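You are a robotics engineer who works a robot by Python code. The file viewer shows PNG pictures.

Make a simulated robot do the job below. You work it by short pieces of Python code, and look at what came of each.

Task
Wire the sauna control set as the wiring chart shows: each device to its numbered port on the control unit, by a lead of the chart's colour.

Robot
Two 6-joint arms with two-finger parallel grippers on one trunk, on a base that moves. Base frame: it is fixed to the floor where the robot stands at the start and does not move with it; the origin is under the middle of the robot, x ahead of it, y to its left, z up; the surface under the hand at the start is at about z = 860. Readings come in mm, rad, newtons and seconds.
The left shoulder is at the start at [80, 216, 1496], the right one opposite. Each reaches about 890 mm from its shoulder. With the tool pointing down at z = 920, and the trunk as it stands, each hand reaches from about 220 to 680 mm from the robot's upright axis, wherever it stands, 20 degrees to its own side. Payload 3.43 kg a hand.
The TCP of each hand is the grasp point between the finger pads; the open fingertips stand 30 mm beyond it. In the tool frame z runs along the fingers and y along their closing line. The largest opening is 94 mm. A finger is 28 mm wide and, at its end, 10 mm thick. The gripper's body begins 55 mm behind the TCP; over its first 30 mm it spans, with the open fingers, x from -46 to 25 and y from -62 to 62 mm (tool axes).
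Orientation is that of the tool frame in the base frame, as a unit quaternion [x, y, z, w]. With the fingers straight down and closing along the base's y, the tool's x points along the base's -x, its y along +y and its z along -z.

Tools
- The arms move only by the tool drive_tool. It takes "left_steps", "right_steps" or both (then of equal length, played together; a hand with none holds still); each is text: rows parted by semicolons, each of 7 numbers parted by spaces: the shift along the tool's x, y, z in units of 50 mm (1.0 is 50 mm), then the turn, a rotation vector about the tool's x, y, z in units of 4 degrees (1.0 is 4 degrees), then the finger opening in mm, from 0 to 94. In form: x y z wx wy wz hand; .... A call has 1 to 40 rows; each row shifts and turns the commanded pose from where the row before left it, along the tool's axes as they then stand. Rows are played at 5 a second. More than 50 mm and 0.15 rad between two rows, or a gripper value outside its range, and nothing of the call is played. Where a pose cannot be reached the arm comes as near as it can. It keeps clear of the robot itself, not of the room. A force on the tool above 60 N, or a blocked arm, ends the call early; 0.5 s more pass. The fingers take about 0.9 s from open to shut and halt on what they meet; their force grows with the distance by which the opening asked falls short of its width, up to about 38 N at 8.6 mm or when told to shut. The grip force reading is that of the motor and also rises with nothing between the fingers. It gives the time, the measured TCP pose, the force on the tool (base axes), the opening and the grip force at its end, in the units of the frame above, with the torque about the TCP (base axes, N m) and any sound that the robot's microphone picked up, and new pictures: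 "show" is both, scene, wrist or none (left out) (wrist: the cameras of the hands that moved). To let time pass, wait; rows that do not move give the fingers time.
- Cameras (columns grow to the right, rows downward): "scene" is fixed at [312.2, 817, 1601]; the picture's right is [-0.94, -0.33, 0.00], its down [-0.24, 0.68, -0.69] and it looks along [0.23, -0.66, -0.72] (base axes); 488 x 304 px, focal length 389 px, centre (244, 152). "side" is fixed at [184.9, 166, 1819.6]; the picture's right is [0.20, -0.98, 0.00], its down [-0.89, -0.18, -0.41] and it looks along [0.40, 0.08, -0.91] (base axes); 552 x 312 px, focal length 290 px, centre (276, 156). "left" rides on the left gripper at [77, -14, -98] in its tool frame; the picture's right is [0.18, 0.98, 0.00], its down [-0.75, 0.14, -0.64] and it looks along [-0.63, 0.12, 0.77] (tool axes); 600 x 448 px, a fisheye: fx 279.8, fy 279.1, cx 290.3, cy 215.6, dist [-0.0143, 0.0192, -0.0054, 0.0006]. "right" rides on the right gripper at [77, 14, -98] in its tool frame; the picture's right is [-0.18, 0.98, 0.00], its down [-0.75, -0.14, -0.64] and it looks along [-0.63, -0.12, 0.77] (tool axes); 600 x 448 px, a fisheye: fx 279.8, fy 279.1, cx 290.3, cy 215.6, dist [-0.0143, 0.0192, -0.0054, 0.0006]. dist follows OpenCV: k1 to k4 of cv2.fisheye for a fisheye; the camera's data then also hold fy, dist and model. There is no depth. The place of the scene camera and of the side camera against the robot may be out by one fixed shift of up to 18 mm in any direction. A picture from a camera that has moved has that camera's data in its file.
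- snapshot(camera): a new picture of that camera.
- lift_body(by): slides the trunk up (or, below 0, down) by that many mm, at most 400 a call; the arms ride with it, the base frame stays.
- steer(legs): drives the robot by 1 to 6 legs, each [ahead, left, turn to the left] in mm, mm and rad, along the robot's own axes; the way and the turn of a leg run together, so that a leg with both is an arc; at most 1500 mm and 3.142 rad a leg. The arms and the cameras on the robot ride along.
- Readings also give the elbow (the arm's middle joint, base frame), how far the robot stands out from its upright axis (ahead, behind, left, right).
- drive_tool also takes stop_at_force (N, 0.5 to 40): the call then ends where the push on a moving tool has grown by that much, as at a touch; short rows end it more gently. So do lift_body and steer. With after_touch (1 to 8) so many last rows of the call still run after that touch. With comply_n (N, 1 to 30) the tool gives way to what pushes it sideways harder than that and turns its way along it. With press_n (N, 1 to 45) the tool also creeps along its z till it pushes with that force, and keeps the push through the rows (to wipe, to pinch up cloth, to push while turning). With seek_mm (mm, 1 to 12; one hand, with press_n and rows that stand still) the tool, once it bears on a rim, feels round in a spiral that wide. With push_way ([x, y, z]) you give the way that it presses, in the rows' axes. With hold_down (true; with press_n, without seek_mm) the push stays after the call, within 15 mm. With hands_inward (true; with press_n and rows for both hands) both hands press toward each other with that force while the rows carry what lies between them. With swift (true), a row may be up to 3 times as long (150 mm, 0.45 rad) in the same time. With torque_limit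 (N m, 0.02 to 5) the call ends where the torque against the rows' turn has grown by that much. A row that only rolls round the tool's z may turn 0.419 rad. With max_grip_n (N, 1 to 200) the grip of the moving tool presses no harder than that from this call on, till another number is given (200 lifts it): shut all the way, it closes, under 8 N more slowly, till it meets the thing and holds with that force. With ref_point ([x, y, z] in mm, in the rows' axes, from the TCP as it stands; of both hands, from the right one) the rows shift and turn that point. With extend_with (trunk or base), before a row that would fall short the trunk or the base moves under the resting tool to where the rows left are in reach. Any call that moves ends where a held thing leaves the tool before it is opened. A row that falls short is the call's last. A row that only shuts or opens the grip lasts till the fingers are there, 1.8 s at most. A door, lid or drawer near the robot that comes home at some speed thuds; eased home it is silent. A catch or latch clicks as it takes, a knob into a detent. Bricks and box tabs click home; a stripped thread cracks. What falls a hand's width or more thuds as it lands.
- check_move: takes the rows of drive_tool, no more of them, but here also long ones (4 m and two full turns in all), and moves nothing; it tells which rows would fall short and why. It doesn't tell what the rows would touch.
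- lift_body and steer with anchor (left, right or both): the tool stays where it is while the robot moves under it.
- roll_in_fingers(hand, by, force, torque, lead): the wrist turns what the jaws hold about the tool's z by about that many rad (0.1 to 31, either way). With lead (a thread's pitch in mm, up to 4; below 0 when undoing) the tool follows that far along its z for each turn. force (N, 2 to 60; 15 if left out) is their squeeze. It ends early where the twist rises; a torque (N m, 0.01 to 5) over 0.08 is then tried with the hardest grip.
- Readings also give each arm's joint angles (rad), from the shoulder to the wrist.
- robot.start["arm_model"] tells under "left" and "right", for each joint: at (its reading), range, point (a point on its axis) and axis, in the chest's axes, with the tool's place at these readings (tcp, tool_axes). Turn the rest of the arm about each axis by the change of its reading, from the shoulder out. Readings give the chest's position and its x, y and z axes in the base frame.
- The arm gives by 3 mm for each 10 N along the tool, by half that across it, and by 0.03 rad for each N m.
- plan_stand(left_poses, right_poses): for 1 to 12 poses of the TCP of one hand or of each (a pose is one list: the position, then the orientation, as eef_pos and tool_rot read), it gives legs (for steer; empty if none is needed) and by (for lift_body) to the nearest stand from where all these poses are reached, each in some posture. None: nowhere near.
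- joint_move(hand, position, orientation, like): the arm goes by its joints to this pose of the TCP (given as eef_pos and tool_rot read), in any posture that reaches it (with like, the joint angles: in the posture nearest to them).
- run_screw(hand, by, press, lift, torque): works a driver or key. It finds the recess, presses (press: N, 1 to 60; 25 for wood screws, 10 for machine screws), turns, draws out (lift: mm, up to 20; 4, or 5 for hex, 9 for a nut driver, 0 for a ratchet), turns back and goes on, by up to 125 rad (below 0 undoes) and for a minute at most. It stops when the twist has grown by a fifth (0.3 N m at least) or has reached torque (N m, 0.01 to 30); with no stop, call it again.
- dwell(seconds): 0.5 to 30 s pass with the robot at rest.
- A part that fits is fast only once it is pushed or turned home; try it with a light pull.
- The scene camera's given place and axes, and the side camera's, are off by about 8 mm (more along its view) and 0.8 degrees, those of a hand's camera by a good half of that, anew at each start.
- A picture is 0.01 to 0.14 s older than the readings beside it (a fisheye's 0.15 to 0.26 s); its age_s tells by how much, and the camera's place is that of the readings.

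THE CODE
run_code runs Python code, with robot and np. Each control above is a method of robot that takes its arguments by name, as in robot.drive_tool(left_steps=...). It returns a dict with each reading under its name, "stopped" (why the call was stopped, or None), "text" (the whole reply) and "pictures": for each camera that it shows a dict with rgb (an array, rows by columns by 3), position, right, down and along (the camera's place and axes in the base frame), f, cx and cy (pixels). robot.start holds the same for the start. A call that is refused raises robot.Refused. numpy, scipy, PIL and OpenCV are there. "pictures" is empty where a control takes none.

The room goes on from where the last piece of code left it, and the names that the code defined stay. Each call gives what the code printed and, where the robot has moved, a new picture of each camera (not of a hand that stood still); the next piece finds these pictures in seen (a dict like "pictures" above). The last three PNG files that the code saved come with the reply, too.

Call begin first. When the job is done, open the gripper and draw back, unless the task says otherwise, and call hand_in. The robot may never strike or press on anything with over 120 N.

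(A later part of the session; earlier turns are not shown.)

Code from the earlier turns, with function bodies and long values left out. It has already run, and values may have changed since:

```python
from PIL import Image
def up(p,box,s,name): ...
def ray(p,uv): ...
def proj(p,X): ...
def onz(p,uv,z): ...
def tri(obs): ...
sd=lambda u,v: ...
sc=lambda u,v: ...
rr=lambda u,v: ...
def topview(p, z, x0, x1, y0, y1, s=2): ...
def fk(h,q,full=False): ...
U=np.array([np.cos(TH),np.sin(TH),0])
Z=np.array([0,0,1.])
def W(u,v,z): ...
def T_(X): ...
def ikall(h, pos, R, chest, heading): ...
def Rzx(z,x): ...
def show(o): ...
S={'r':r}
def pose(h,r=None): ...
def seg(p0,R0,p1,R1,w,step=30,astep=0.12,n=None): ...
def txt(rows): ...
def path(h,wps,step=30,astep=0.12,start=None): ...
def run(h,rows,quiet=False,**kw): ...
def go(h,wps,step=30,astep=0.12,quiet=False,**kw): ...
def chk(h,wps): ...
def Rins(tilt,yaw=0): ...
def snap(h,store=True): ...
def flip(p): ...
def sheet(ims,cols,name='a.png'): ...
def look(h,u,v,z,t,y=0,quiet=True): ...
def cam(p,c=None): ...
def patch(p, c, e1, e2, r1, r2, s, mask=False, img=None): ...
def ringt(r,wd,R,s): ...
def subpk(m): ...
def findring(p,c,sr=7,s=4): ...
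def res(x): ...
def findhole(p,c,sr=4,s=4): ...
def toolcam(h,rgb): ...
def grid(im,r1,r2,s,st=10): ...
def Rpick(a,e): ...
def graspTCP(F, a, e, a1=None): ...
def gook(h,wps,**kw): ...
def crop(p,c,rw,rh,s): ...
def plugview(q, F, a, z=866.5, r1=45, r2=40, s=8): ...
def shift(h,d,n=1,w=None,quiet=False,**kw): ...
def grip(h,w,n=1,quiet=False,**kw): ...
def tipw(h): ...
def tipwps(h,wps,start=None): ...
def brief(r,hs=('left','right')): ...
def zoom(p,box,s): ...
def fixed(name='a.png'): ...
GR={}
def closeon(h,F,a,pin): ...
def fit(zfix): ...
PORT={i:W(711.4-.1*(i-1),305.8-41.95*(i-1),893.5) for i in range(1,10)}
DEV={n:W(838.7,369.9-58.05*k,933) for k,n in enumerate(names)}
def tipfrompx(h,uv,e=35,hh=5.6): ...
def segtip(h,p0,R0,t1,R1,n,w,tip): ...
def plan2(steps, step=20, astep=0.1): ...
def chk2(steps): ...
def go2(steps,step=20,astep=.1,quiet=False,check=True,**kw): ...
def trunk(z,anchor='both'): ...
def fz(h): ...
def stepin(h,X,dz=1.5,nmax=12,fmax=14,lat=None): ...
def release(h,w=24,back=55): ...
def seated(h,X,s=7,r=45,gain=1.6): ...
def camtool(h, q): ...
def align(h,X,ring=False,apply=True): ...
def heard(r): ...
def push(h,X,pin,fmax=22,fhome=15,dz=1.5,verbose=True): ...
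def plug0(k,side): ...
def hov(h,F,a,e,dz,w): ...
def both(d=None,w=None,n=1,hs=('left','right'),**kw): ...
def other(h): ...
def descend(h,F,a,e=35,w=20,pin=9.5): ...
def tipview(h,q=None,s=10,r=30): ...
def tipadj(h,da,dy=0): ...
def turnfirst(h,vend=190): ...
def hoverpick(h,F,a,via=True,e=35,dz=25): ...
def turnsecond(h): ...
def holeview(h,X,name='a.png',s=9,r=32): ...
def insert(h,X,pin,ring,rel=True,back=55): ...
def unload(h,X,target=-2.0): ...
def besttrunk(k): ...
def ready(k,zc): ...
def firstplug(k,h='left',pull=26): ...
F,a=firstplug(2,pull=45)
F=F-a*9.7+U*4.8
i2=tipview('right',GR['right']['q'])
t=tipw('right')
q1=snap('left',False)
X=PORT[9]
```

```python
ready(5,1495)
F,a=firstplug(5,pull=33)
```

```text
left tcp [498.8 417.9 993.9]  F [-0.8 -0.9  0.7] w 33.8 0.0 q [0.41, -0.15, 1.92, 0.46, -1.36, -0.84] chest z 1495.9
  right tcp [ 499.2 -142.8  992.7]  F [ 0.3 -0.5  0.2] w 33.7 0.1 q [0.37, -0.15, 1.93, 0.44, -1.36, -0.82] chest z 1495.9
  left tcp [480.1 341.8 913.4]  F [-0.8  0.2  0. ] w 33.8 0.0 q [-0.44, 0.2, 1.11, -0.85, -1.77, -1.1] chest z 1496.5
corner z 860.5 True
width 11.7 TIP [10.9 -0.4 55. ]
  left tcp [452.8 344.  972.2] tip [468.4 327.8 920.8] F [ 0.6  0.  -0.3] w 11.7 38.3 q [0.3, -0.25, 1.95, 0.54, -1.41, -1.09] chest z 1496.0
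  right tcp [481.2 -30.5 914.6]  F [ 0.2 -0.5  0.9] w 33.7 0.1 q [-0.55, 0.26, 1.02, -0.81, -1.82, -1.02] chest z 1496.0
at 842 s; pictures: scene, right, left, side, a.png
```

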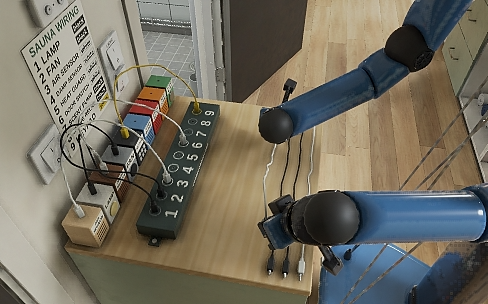

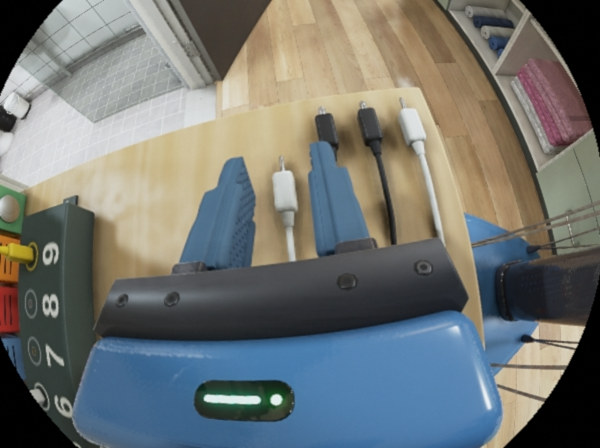

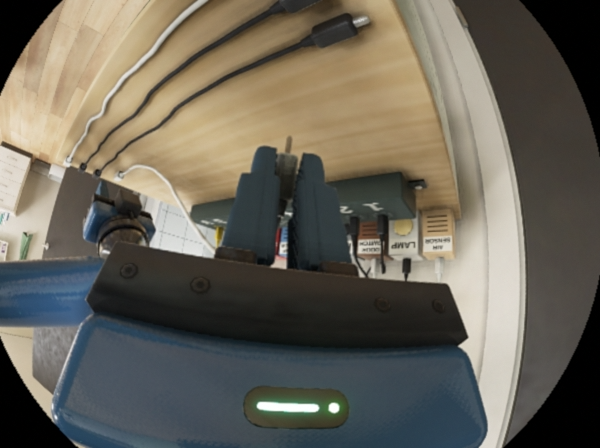

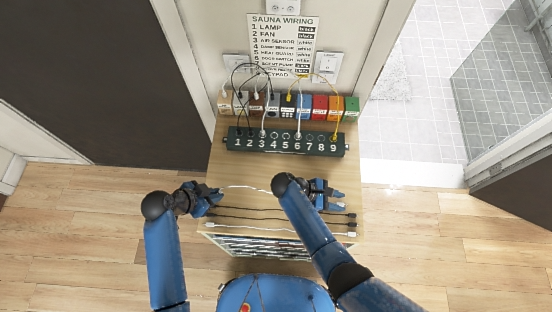

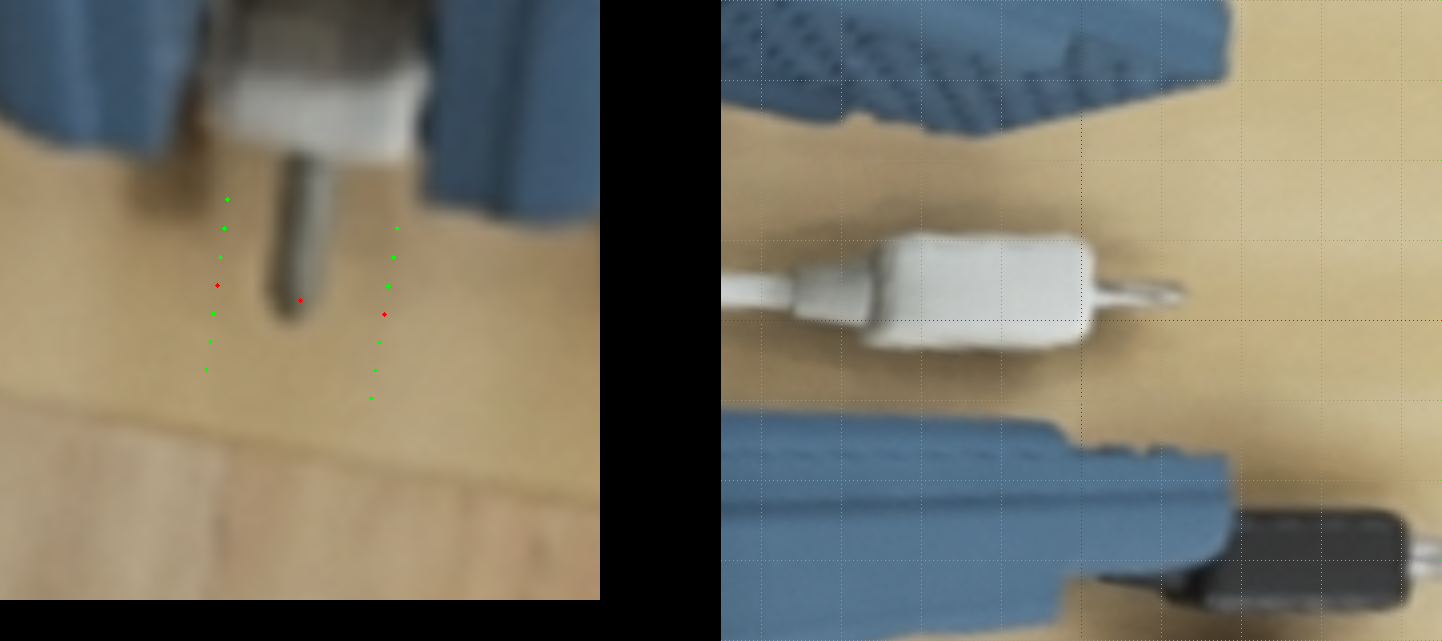

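```python
tipadj('left',1.6,.3)
F=F-a*.8+U*3.3
descend('right',F,a,pin=14);i2=tipview('right',GR['right']['q'])
turnsecond('right')
go2([{'left':(W(590,290,975),Rins(35,-20)),'right':(W(600,10,965),Rins(35,20))}],quiet=True)
trunk(1350)
X=DEV['damp']
print(chk2([{'left':(W(620,280,1000),None),'right':(W(730,37,960),Rins(35,22))},{'right':(X+Z*20,None)},{'right':(X-Z*22,None)}]))
go2([{'left':(W(620,280,1000),None),'right':(W(730,37,960),Rins(35,22))}],step=8,stop_at_force=4,quiet=True)
go2([{'left':(W(635,270,1000),None),'right':(X+Z*18,None)}],step=6,stop_at_force=4)
S['r']=robot.dwell(seconds=.6);q1=snap('right',False)
sheet([i2,flip(q1)],2,'b.png');fixed();
```

```text
corner z 861.4 True
width 12.0 TIP [ 9.6  0.2 53.2]
  left tcp [ 569.3  298.7 1029.9] tip [590.4 290.8 976.9] F [ 0.6  0.5 -0.2] w 11.7 38.0 q [-0.02, 0.16, 2.2, 0.19, -1.77, -0.23] chest z 1350.0
  right tcp [ 578.3    2.2 1013.4] tip [599.4  10.3 964.3] F [0.2 0.1 0.6] w 12.0 38.2 q [-0.13, 0.16, 2.13, 0.13, -1.69, -0.17] chest z 1350.0
every row is in reach
  left tcp [ 614.5  278.3 1053.4] tip [ 635.6  270.3 1000.4] F [0.4 0.2 0.1] w 11.7 38.2 q [-0.07, 0.31, 2.08, 0.16, -1.79, -0.19] chest z 1350.0
  right tcp [818.3  70.2 999. ] tip [839.   78.7 949.7] F [-1.   1.   0.6] w 12.0 38.2 q [-0.18, 0.81, 1.01, 0.12, -1.22, -0.21] chest z 1350.0
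at 869 s; pictures: scene, right, left, side, b.png, a.png
```

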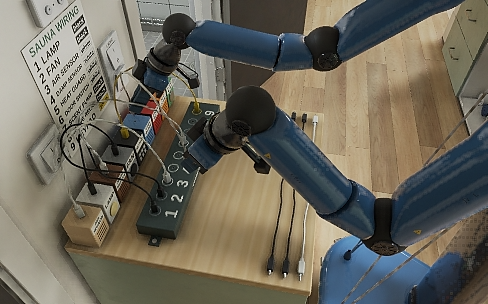

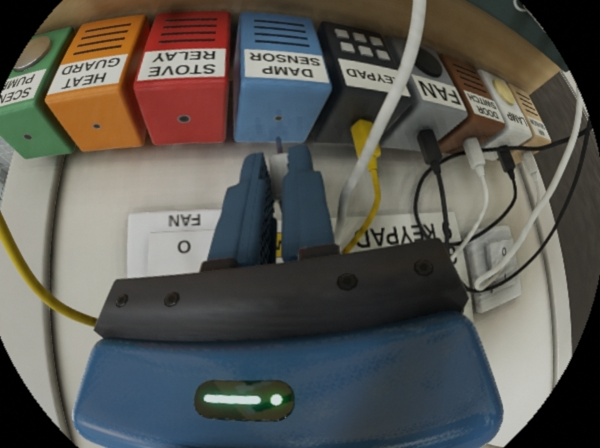

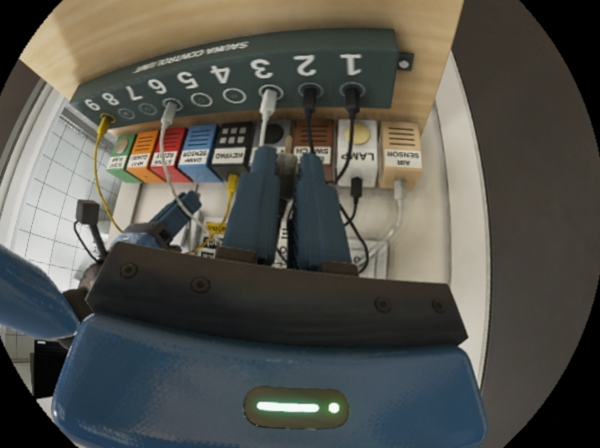

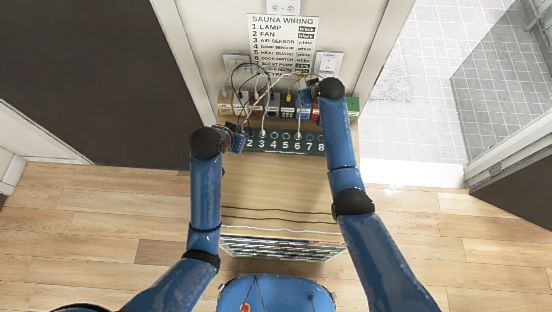

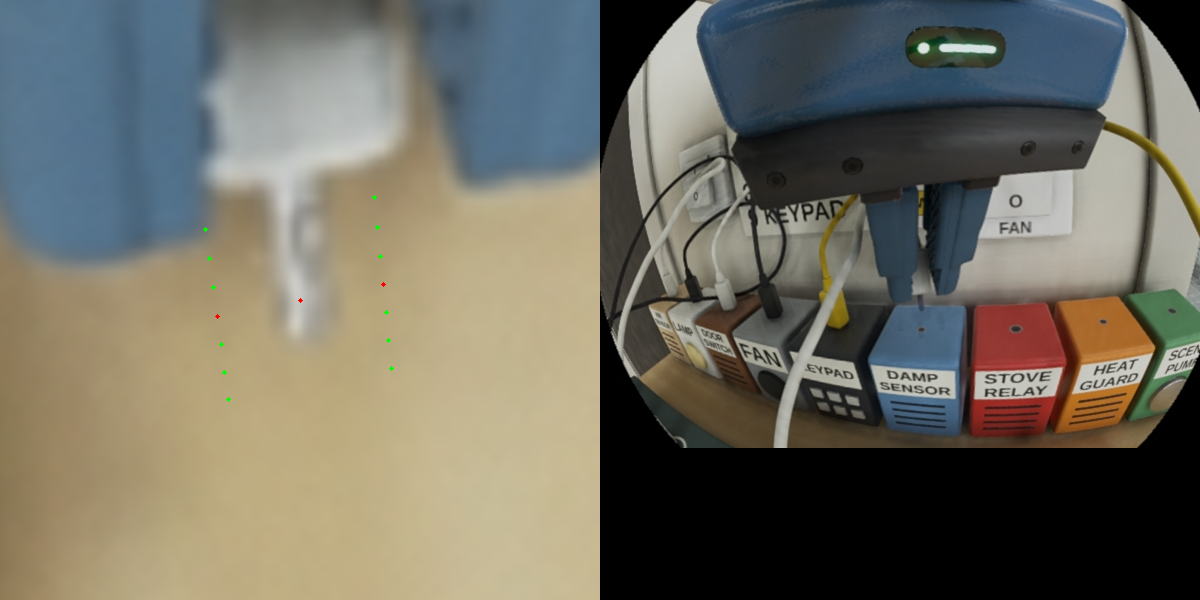

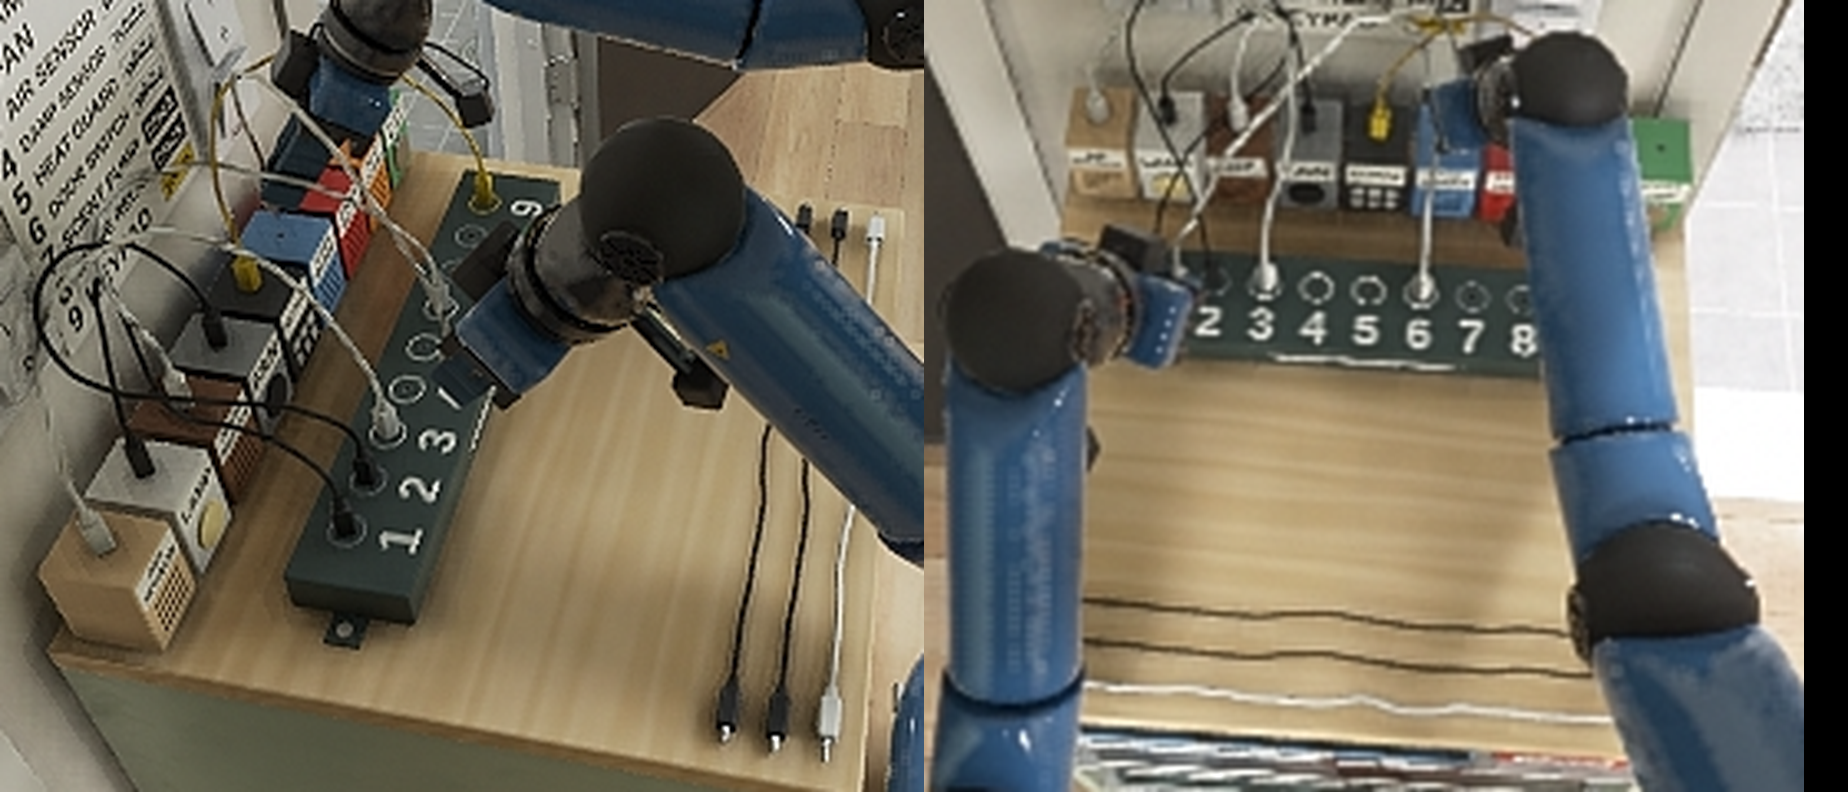

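```python
tipadj('right',3.0,-.3)
insert('right',X,14,False)
Image.open('a.png').save('b.png')
go2([{'right':(W(730,37,966),None)},{'right':(W(620,0,965),None)}],step=10,stop_at_force=4,quiet=True)
go2([{'right':(W(580,-110,960),Rins(35,25),34)}],quiet=True)
X=PORT[4]
go2([{'left':(W(650,185,960),Rins(35,0))},{'left':(W(700,180,930),Rins(35,0))},{'left':(X+Z*22,None)}],step=8,stop_at_force=4)
insert('left',X,14,True)
go2([{'left':(W(600,220,955),Rins(35,-10))},{'left':(W(560,400,950),Rins(35,-25),34)}],quiet=True);fixed('c.png');
```

```text
hole seen [0.5 2. ] score 0.97 corr [-0.1  0.1] height 6.7
hole seen [0.1 1.8] score 0.96 corr [-0.2 -0. ] height 6.6
depth/F: 2.5/0(-1,1) 2.0/2(3,1) 3.3/2(2,0) 4.7/4(1,-0) 6.1/2(1,1) 8.1/3(1,-0) 7.9/5(-0,0) 8.4/8(-1,-1) 8.5/7(0,0) 8.8/9(-0,-0) 8.9/11(-1,0) 9.3/12(-1,-1) ['heard: snap'] 13.9/8(0,-0) 14.1/10(0,-0) 14.1/13(0,0) 14.1/14(1,-0) 14.1/16(-3,-1)
pull F [-0.9 -0.3 -1.6] tip [ -0.    1.4 -14.1]
F before release [0.9 0.6 2.8]
  right tcp [ 788.5   59.9 1015.9] tip [809.8  68.  963.8] F [-0.7  0.2 -0.1] w 23.6 0.0 q [-0.18, 0.71, 1.25, 0.12, -1.35, -0.2] chest z 1350.3
  left tcp [690.8 180.6 967.7] tip [713.6 180.6 914.8] F [ 1.3 -0.9 -0.3] w 11.7 38.0 q [-0.35, 0.42, 1.58, -0.21, -1.42, 0.33] chest z 1350.3
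hole seen [ 1.2 -0.3] score 0.81 corr [0.4 0.7] height 5.4
hole seen [ 1.  -0.3] score 0.80 corr [0.3 0.7] height 5.4
depth/F: 1.8/0(3,1) 2.7/3(1,-1) 4.0/4(1,-1) 6.8/3(1,-2) 6.4/4(-1,-1) 6.9/4(-1,0) 8.0/6(-1,-0) 8.2/7(-0,0) 9.2/10(0,0) 9.4/10(-0,-0) ['heard: snap'] 13.2/9(0,-0) 13.8/10(-1,-0) 13.8/13(-0,0) 13.9/14(-1,0) 13.8/16(-2,1)
pull F [-0.6 -0.4 -1.4] tip [ -0.3   0.4 -13.8]
F before release [-0.5  0.3  4.7]
  left tcp [655.2 178.7 975.9] tip [677.9 178.9 923. ] F [-0.6  1.  -1. ] w 23.8 0.1 q [-0.38, 0.35, 1.73, -0.22, -1.5, 0.34] chest z 1349.6
at 959 s; pictures: scene, right, left, side, b.png, a.png, c.png
```

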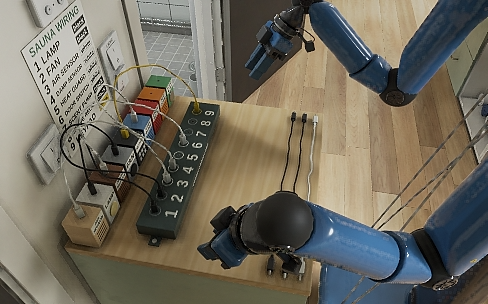

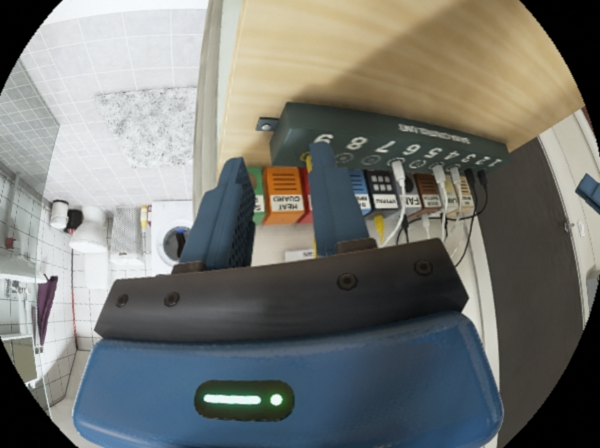

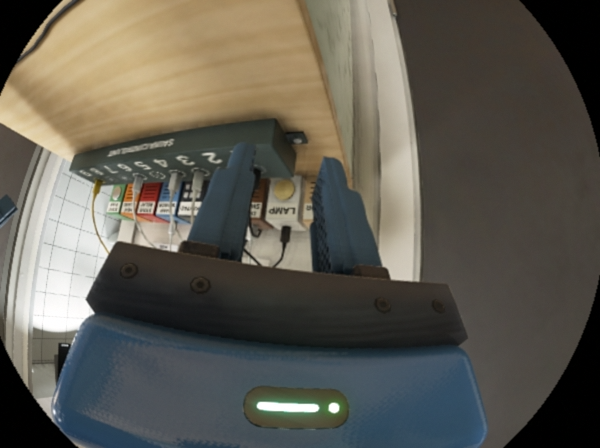

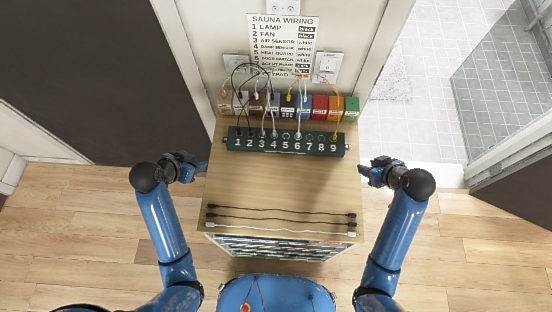

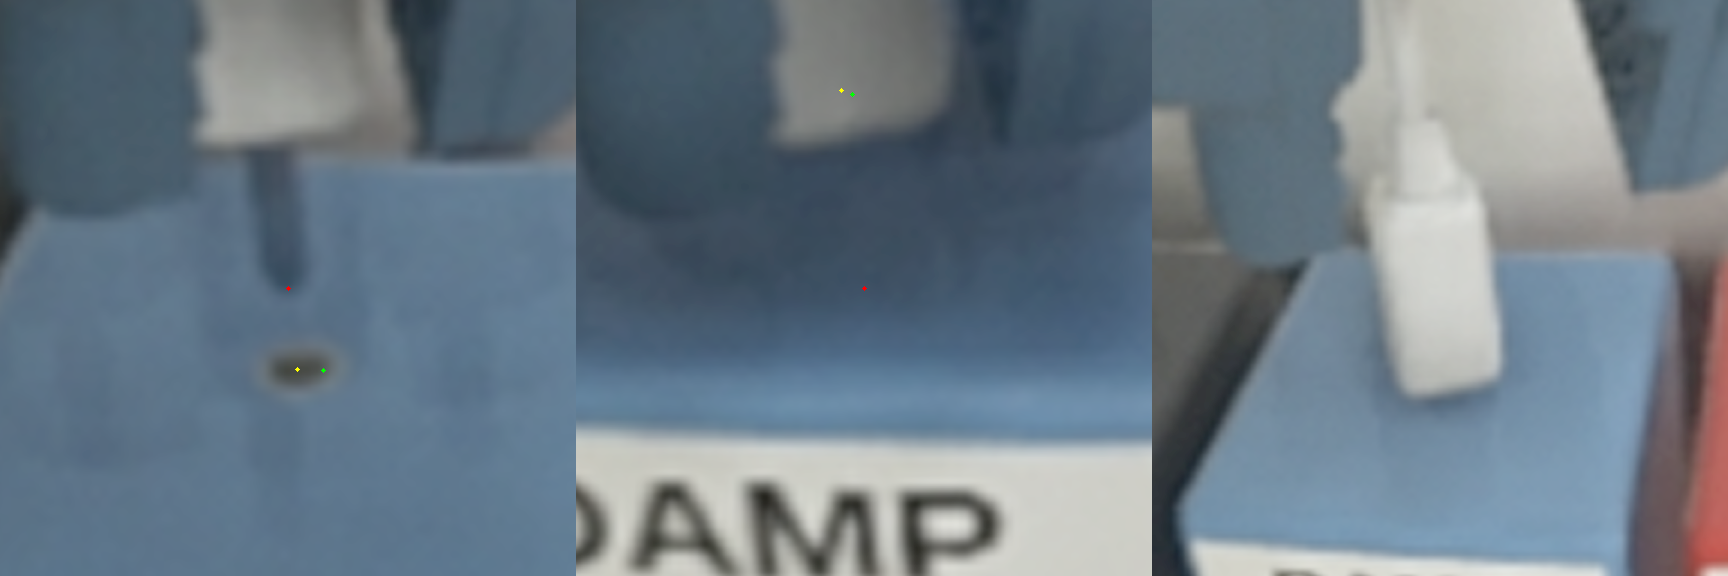

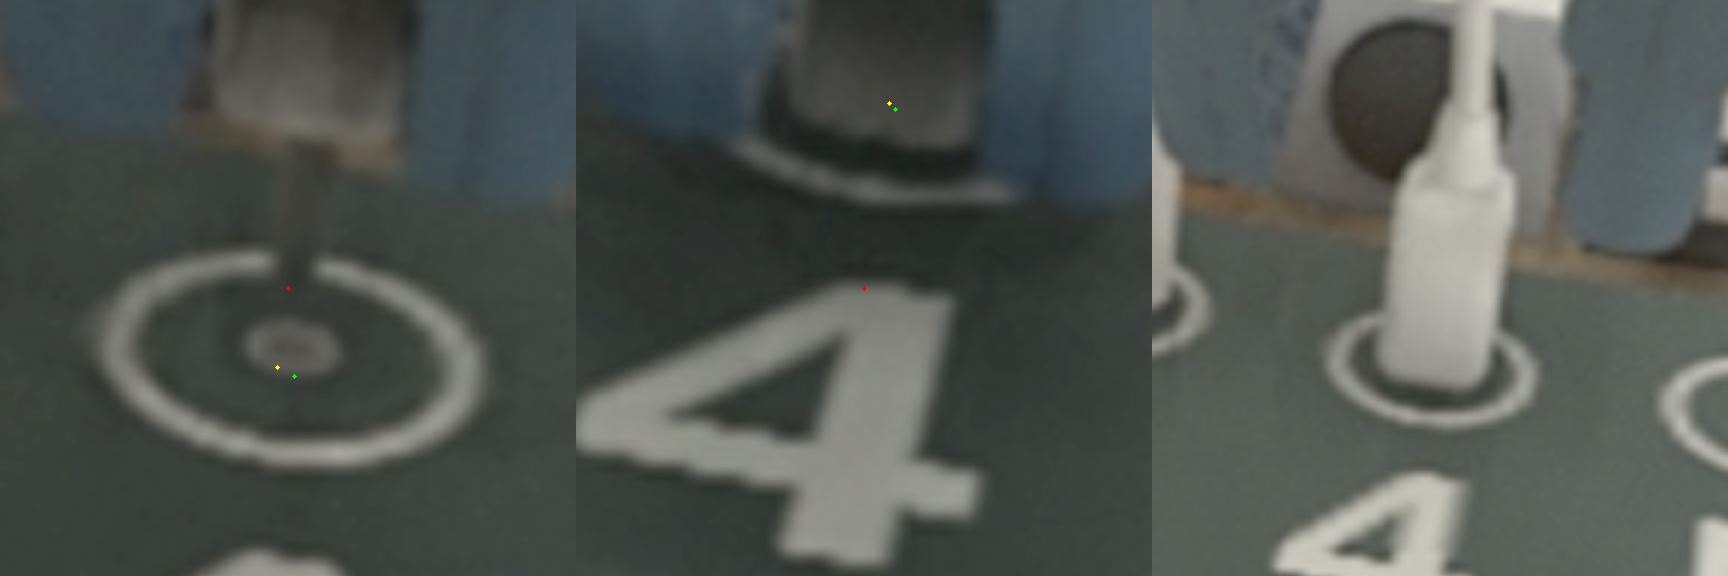

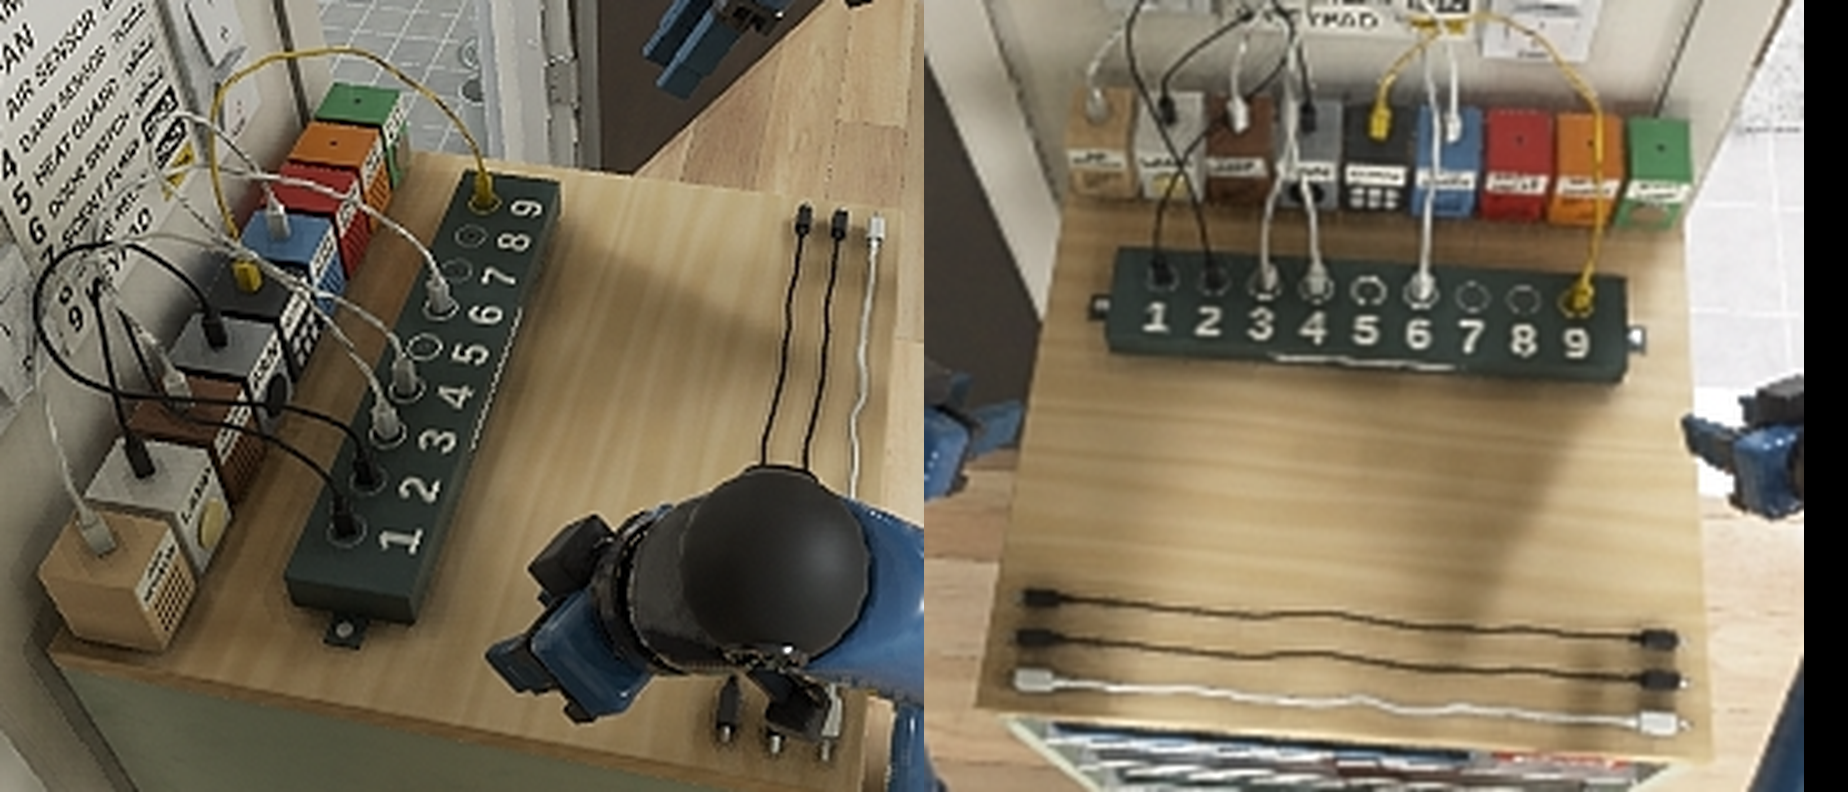

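```python
ready(6,1503)
F,a=firstplug(6,pull=24)
```

```text
left tcp [498.  417.9 994.4]  F [ 0.2  0.1 -0.1] w 33.8 0.1 q [0.41, -0.15, 1.91, 0.46, -1.35, -0.85] chest z 1501.7
  right tcp [ 499.8 -141.6  992.4]  F [0.4 0.1 0.6] w 34.0 0.0 q [0.37, -0.16, 1.91, 0.44, -1.33, -0.82] chest z 1501.7
  left tcp [449.4 342.9 913.5]  F [ 0.8  0.8 -0.3] w 33.8 0.0 q [-0.47, 0.12, 1.2, -0.84, -1.8, -1.08] chest z 1501.7
corner z 860.3 True
width 11.8 TIP [ 7.1 -0.4 49.6]
  left tcp [424.9 344.3 965.5] tip [440.6 328.1 920.7] F [-0.8  0.  -0.5] w 11.8 38.0 q [0.34, -0.32, 1.97, 0.55, -1.39, -1.14] chest z 1501.7
  right tcp [448.6 -46.1 915.2]  F [-0.  -0.3  0.3] w 34.0 0.1 q [-0.55, 0.16, 1.15, -0.81, -1.84, -1.03] chest z 1501.7
at 986 s; pictures: scene, right, left, side, a.png
```

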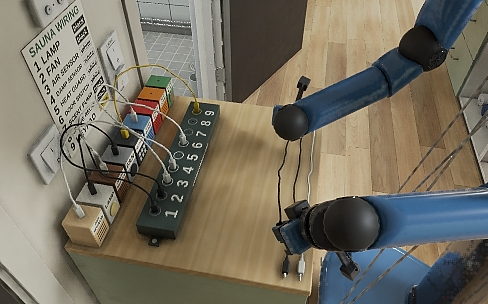

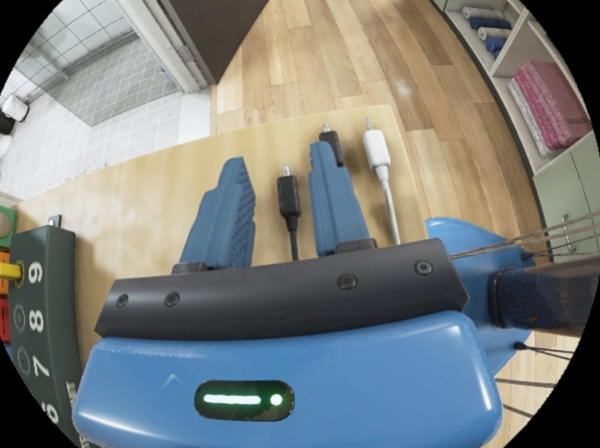

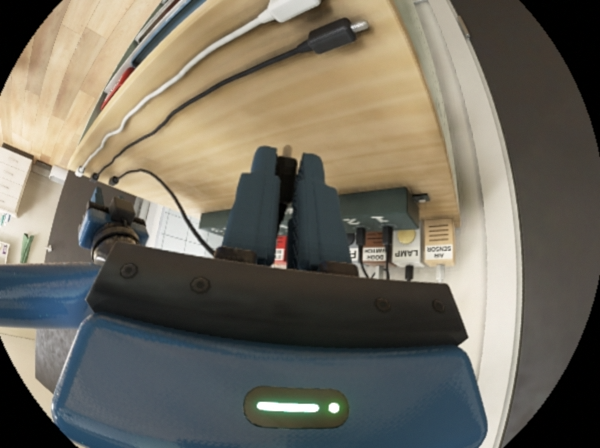

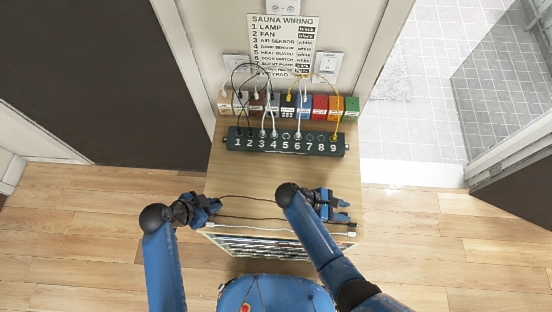

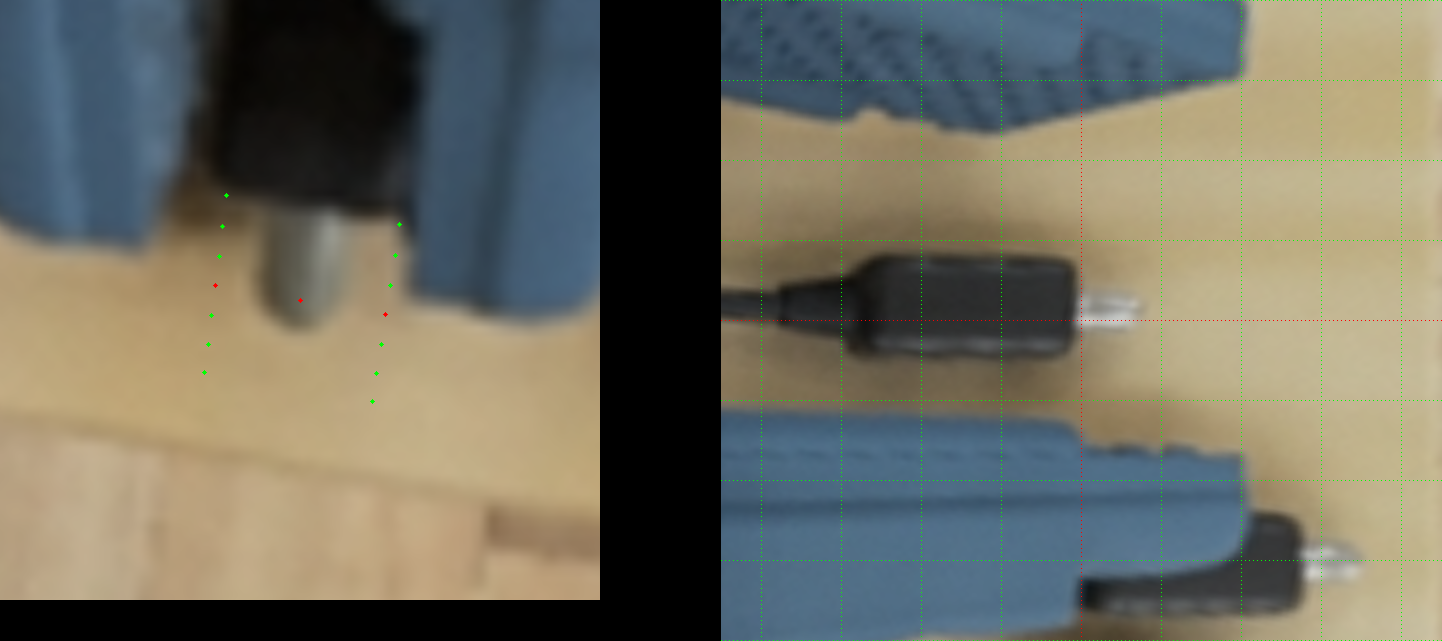

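```python
tipadj('left',1.9,0)
F=F-a*1.8+U*1.3
descend('right',F,a,pin=9.5);i2=tipview('right',GR['right']['q'])
turnsecond('right')
go2([{'left':(W(590,290,975),Rins(35,-20)),'right':(W(600,30,965),Rins(35,-3))}],quiet=True)
trunk(1350)
X=DEV['stove']
print(chk2([{'left':(W(620,260,1000),None),'right':(W(730,28,960),None)},{'right':(X+Z*20,None)},{'right':(X-Z*22,None)}]))
go2([{'left':(W(620,260,1000),None),'right':(W(730,28,960),None)}],step=8,stop_at_force=4,quiet=True)
go2([{'left':(W(640,240,1000),None),'right':(X+Z*18,None)}],step=6,stop_at_force=4)
S['r']=robot.dwell(seconds=.6);q1=snap('right',False)
sheet([i2,flip(q1)],2,'b.png');fixed();
```

```text
corner z 860.3 True
width 12.0 TIP [ 8.4  0.2 51.6]
  left tcp [ 568.7  297.7 1023.1] tip [589.6 289.5 976.4] F [ 0.4 -0.2 -0.8] w 11.8 37.8 q [-0.02, 0.14, 2.19, 0.19, -1.75, -0.24] chest z 1350.1
  right tcp [ 577.9   32.4 1012. ] tip [600.6  31.3 964.9] F [ 0.5  0.7 -0.3] w 12.0 38.0 q [-0.34, 0.18, 2.1, -0.22, -1.7, 0.3] chest z 1350.1
every row is in reach
  left tcp [ 619.3  248.  1045. ] tip [640.3 239.7 998.4] F [-0.3 -0.4 -1.1] w 11.8 38.0 q [-0.15, 0.31, 2.04, 0.12, -1.75, -0.15] chest z 1350.1
  right tcp [815.   22.  998.8] tip [837.6  21.  951.7] F [ 0.9  0.3 -0.6] w 12.0 37.7 q [-0.19, 0.76, 1.09, -0.15, -1.26, 0.25] chest z 1350.1
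at 1014 s; pictures: scene, right, left, side, b.png, a.png
```

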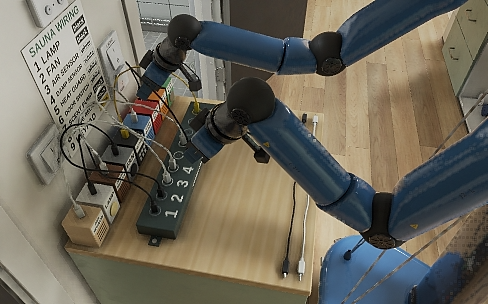

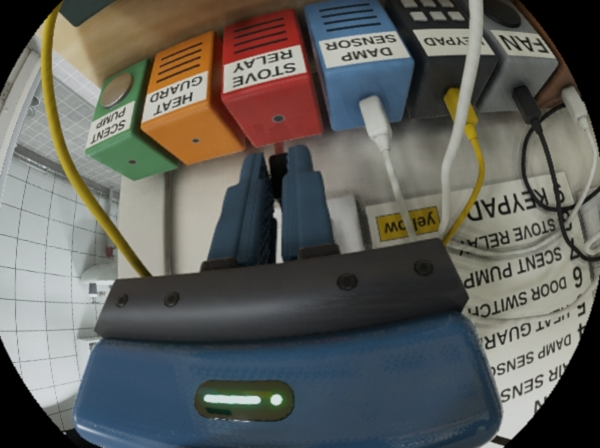

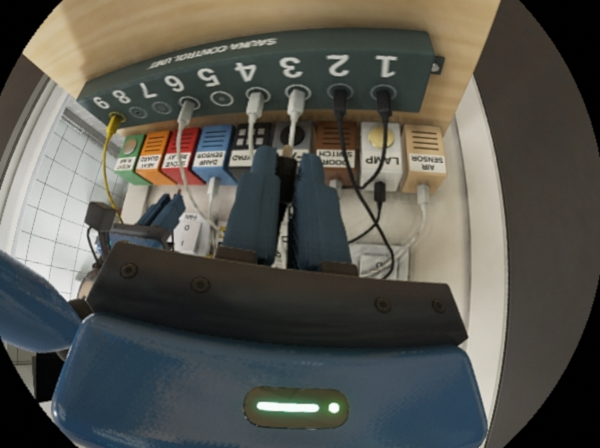

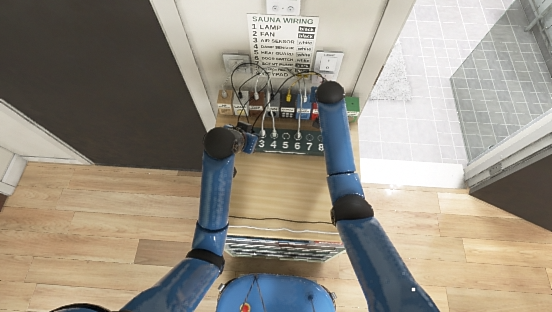

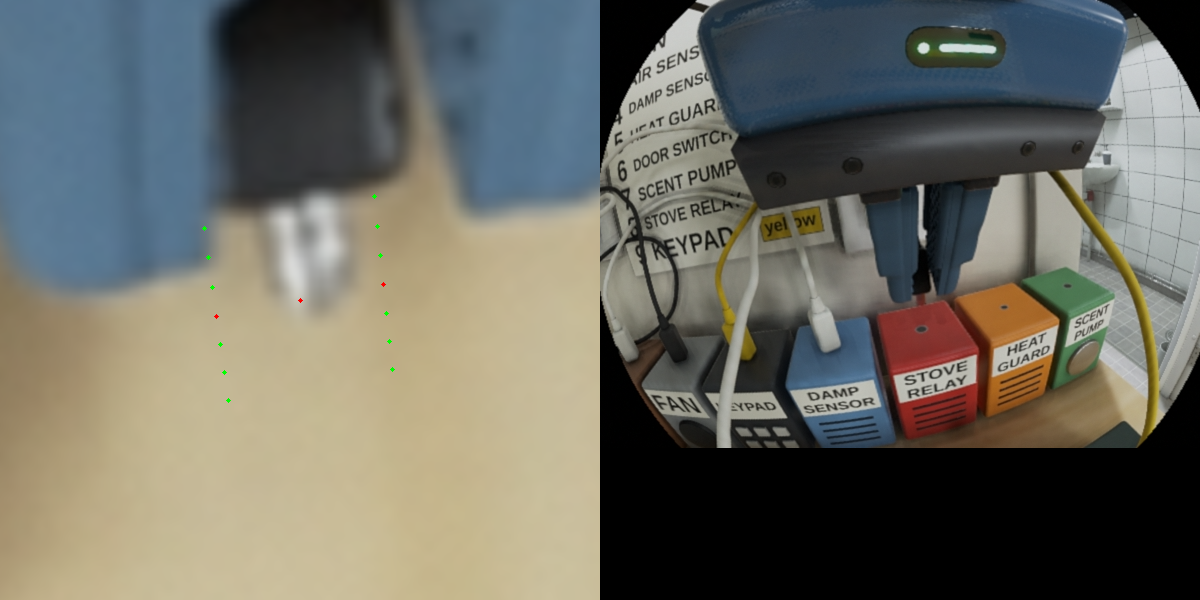

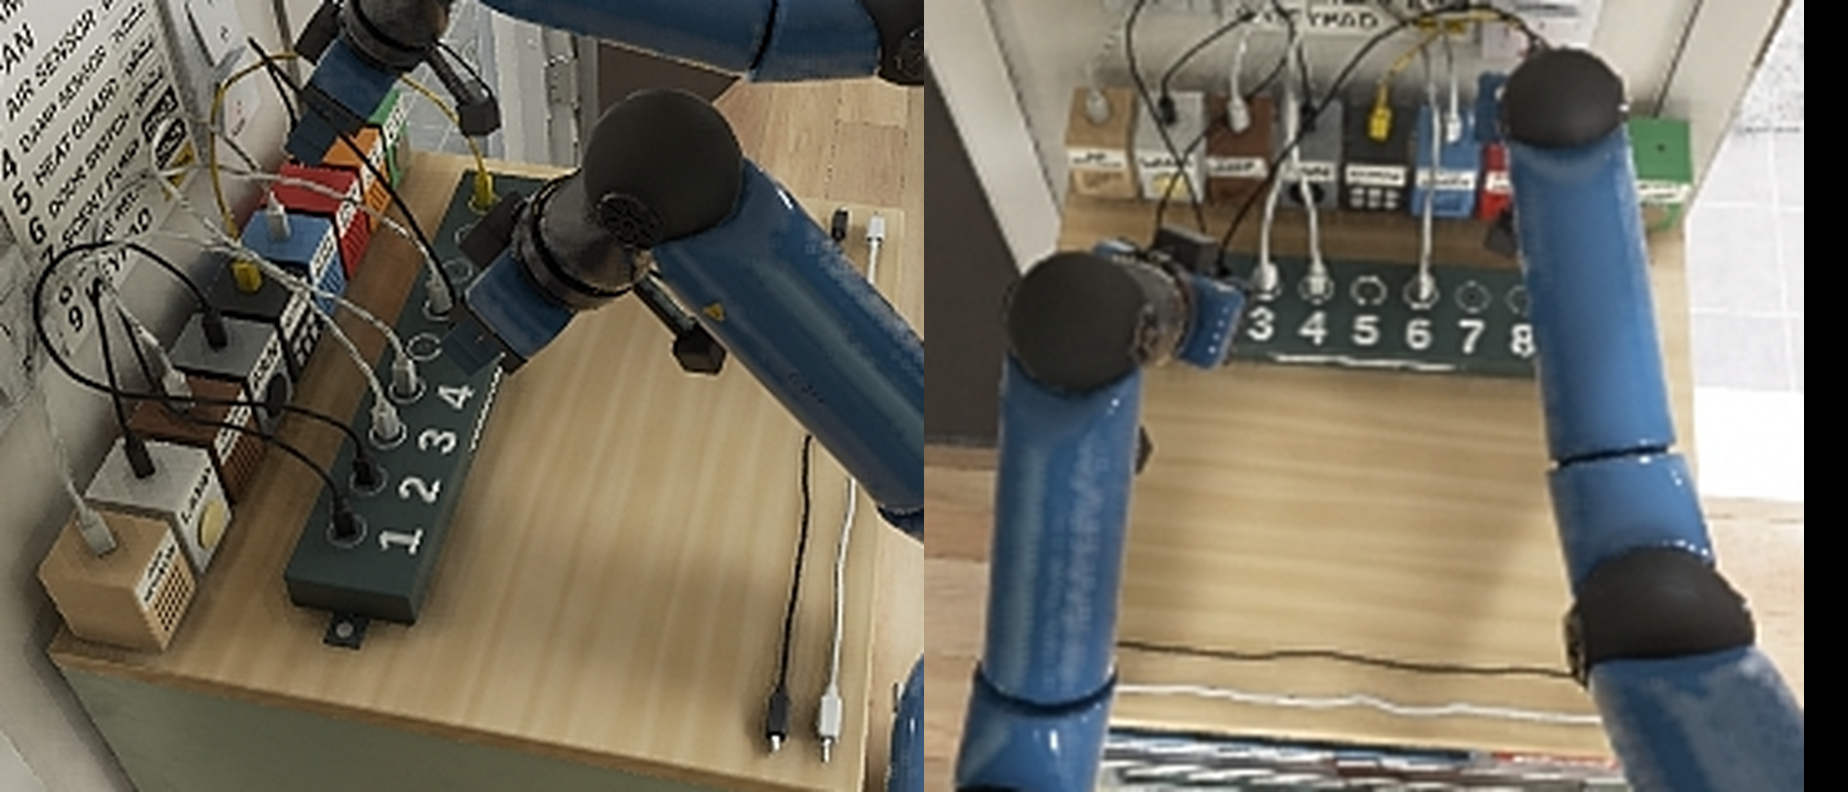

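```python
tipadj('right',1.2,-.5)
insert('right',X,9.5,False)
Image.open('a.png').save('b.png')
go2([{'right':(W(730,28,966),None)},{'right':(W(620,25,965),None)}],step=10,stop_at_force=4,quiet=True)
go2([{'right':(W(580,-230,960),Rins(35,25),34)}],quiet=True)
X=PORT[8]
go2([{'left':(W(630,20,960),Rins(35,0))},{'left':(W(700,12,930),Rins(35,0))},{'left':(X+Z*22,None)}],step=8,stop_at_force=4)
insert('left',X,9.5,True)
go2([{'left':(W(600,60,955),Rins(35,-10))},{'left':(W(560,400,950),Rins(35,-25),34)}],quiet=True);fixed('c.png');
```

```text
hole seen [0.9 1.3] score 0.98 corr [0.7 0.4] height 5.3
hole seen [-0.7  1.2] score 0.99 corr [0.4 0.1] height 5.8
  right tcp [816.7  23.1 981.2] tip [839.4  21.5 932.9] F [ 0.8  0.6 -0.7] w 12.0 38.1 q [-0.19, 0.76, 1.04, -0.15, -1.21, 0.26] chest z 1350.1
  >> ["stopped in row 9 (right hand): the force on the tool changed by as much as was asked; the commanded pose now lies on the row's line, as far along as the tool got"]
depth/F: 0.5/1(-4,-1) 1.0/2(-1,-0) 1.5/4(-0,-0) 2.3/4(-0,-0) 2.7/5(-1,1) 3.7/6(-2,-2) 4.8/6(1,0) 5.2/8(1,-1) 5.2/10(-2,-1) 6.6/12(1,-1) ['heard: snap'] 8.7/9(-1,-1) 9.5/10(1,-0) 9.4/12(0,-1) 9.5/12(0,-0) 9.5/17(-1,-0)
pull F [ 2.1  3.  -1.5] tip [-0.4  0.7 -9.3]
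F before release [1.  0.6 3.1]
  right tcp [ 783.9   25.2 1015.1] tip [806.6  23.6 966.8] F [-0.1 -1.   0.2] w 24.1 0.0 q [-0.21, 0.68, 1.3, -0.15, -1.38, 0.24] chest z 1350.2
  left tcp [687.5  14.3 960. ] tip [710.2  13.9 913.5] F [-0.1  0.1  0. ] w 11.8 37.9 q [-0.63, 0.64, 1.19, -0.36, -1.33, 0.62] chest z 1350.9
hole not found None
hole seen [0. 0.] score 0.00 corr [-1.9  0.3] height 7.4
hole seen [ 1.5 -0.1] score 0.66 corr [ 2.3 -0.4] height 6.0
depth/F: 0.7/2(0,-1) 3.3/4(-1,-1) 3.7/5(-0,0) 4.1/6(-1,-1) 4.7/8(-1,-0) 5.0/9(0,0) 4.1/9(1,0) 4.5/12(-1,1) ['heard: snap'] 8.7/9(-0,1) 9.2/10(-0,1) 9.2/13(-0,-1) 9.1/14(-1,-0) 9.2/16(0,0)
pull F [-0.4 -0.8 -3.3] tip [  1.2  -1.3 -10.4]
F before release [1.4 1.3 2.1]
  left tcp [656.1  11.8 975.5] tip [679.   11.3 929.1] F [-1.1  1.1  0.2] w 23.7 0.0 q [-0.67, 0.58, 1.35, -0.37, -1.43, 0.63] chest z 1351.8
at 1107 s; pictures: scene, right, left, side, b.png, a.png, c.png
```

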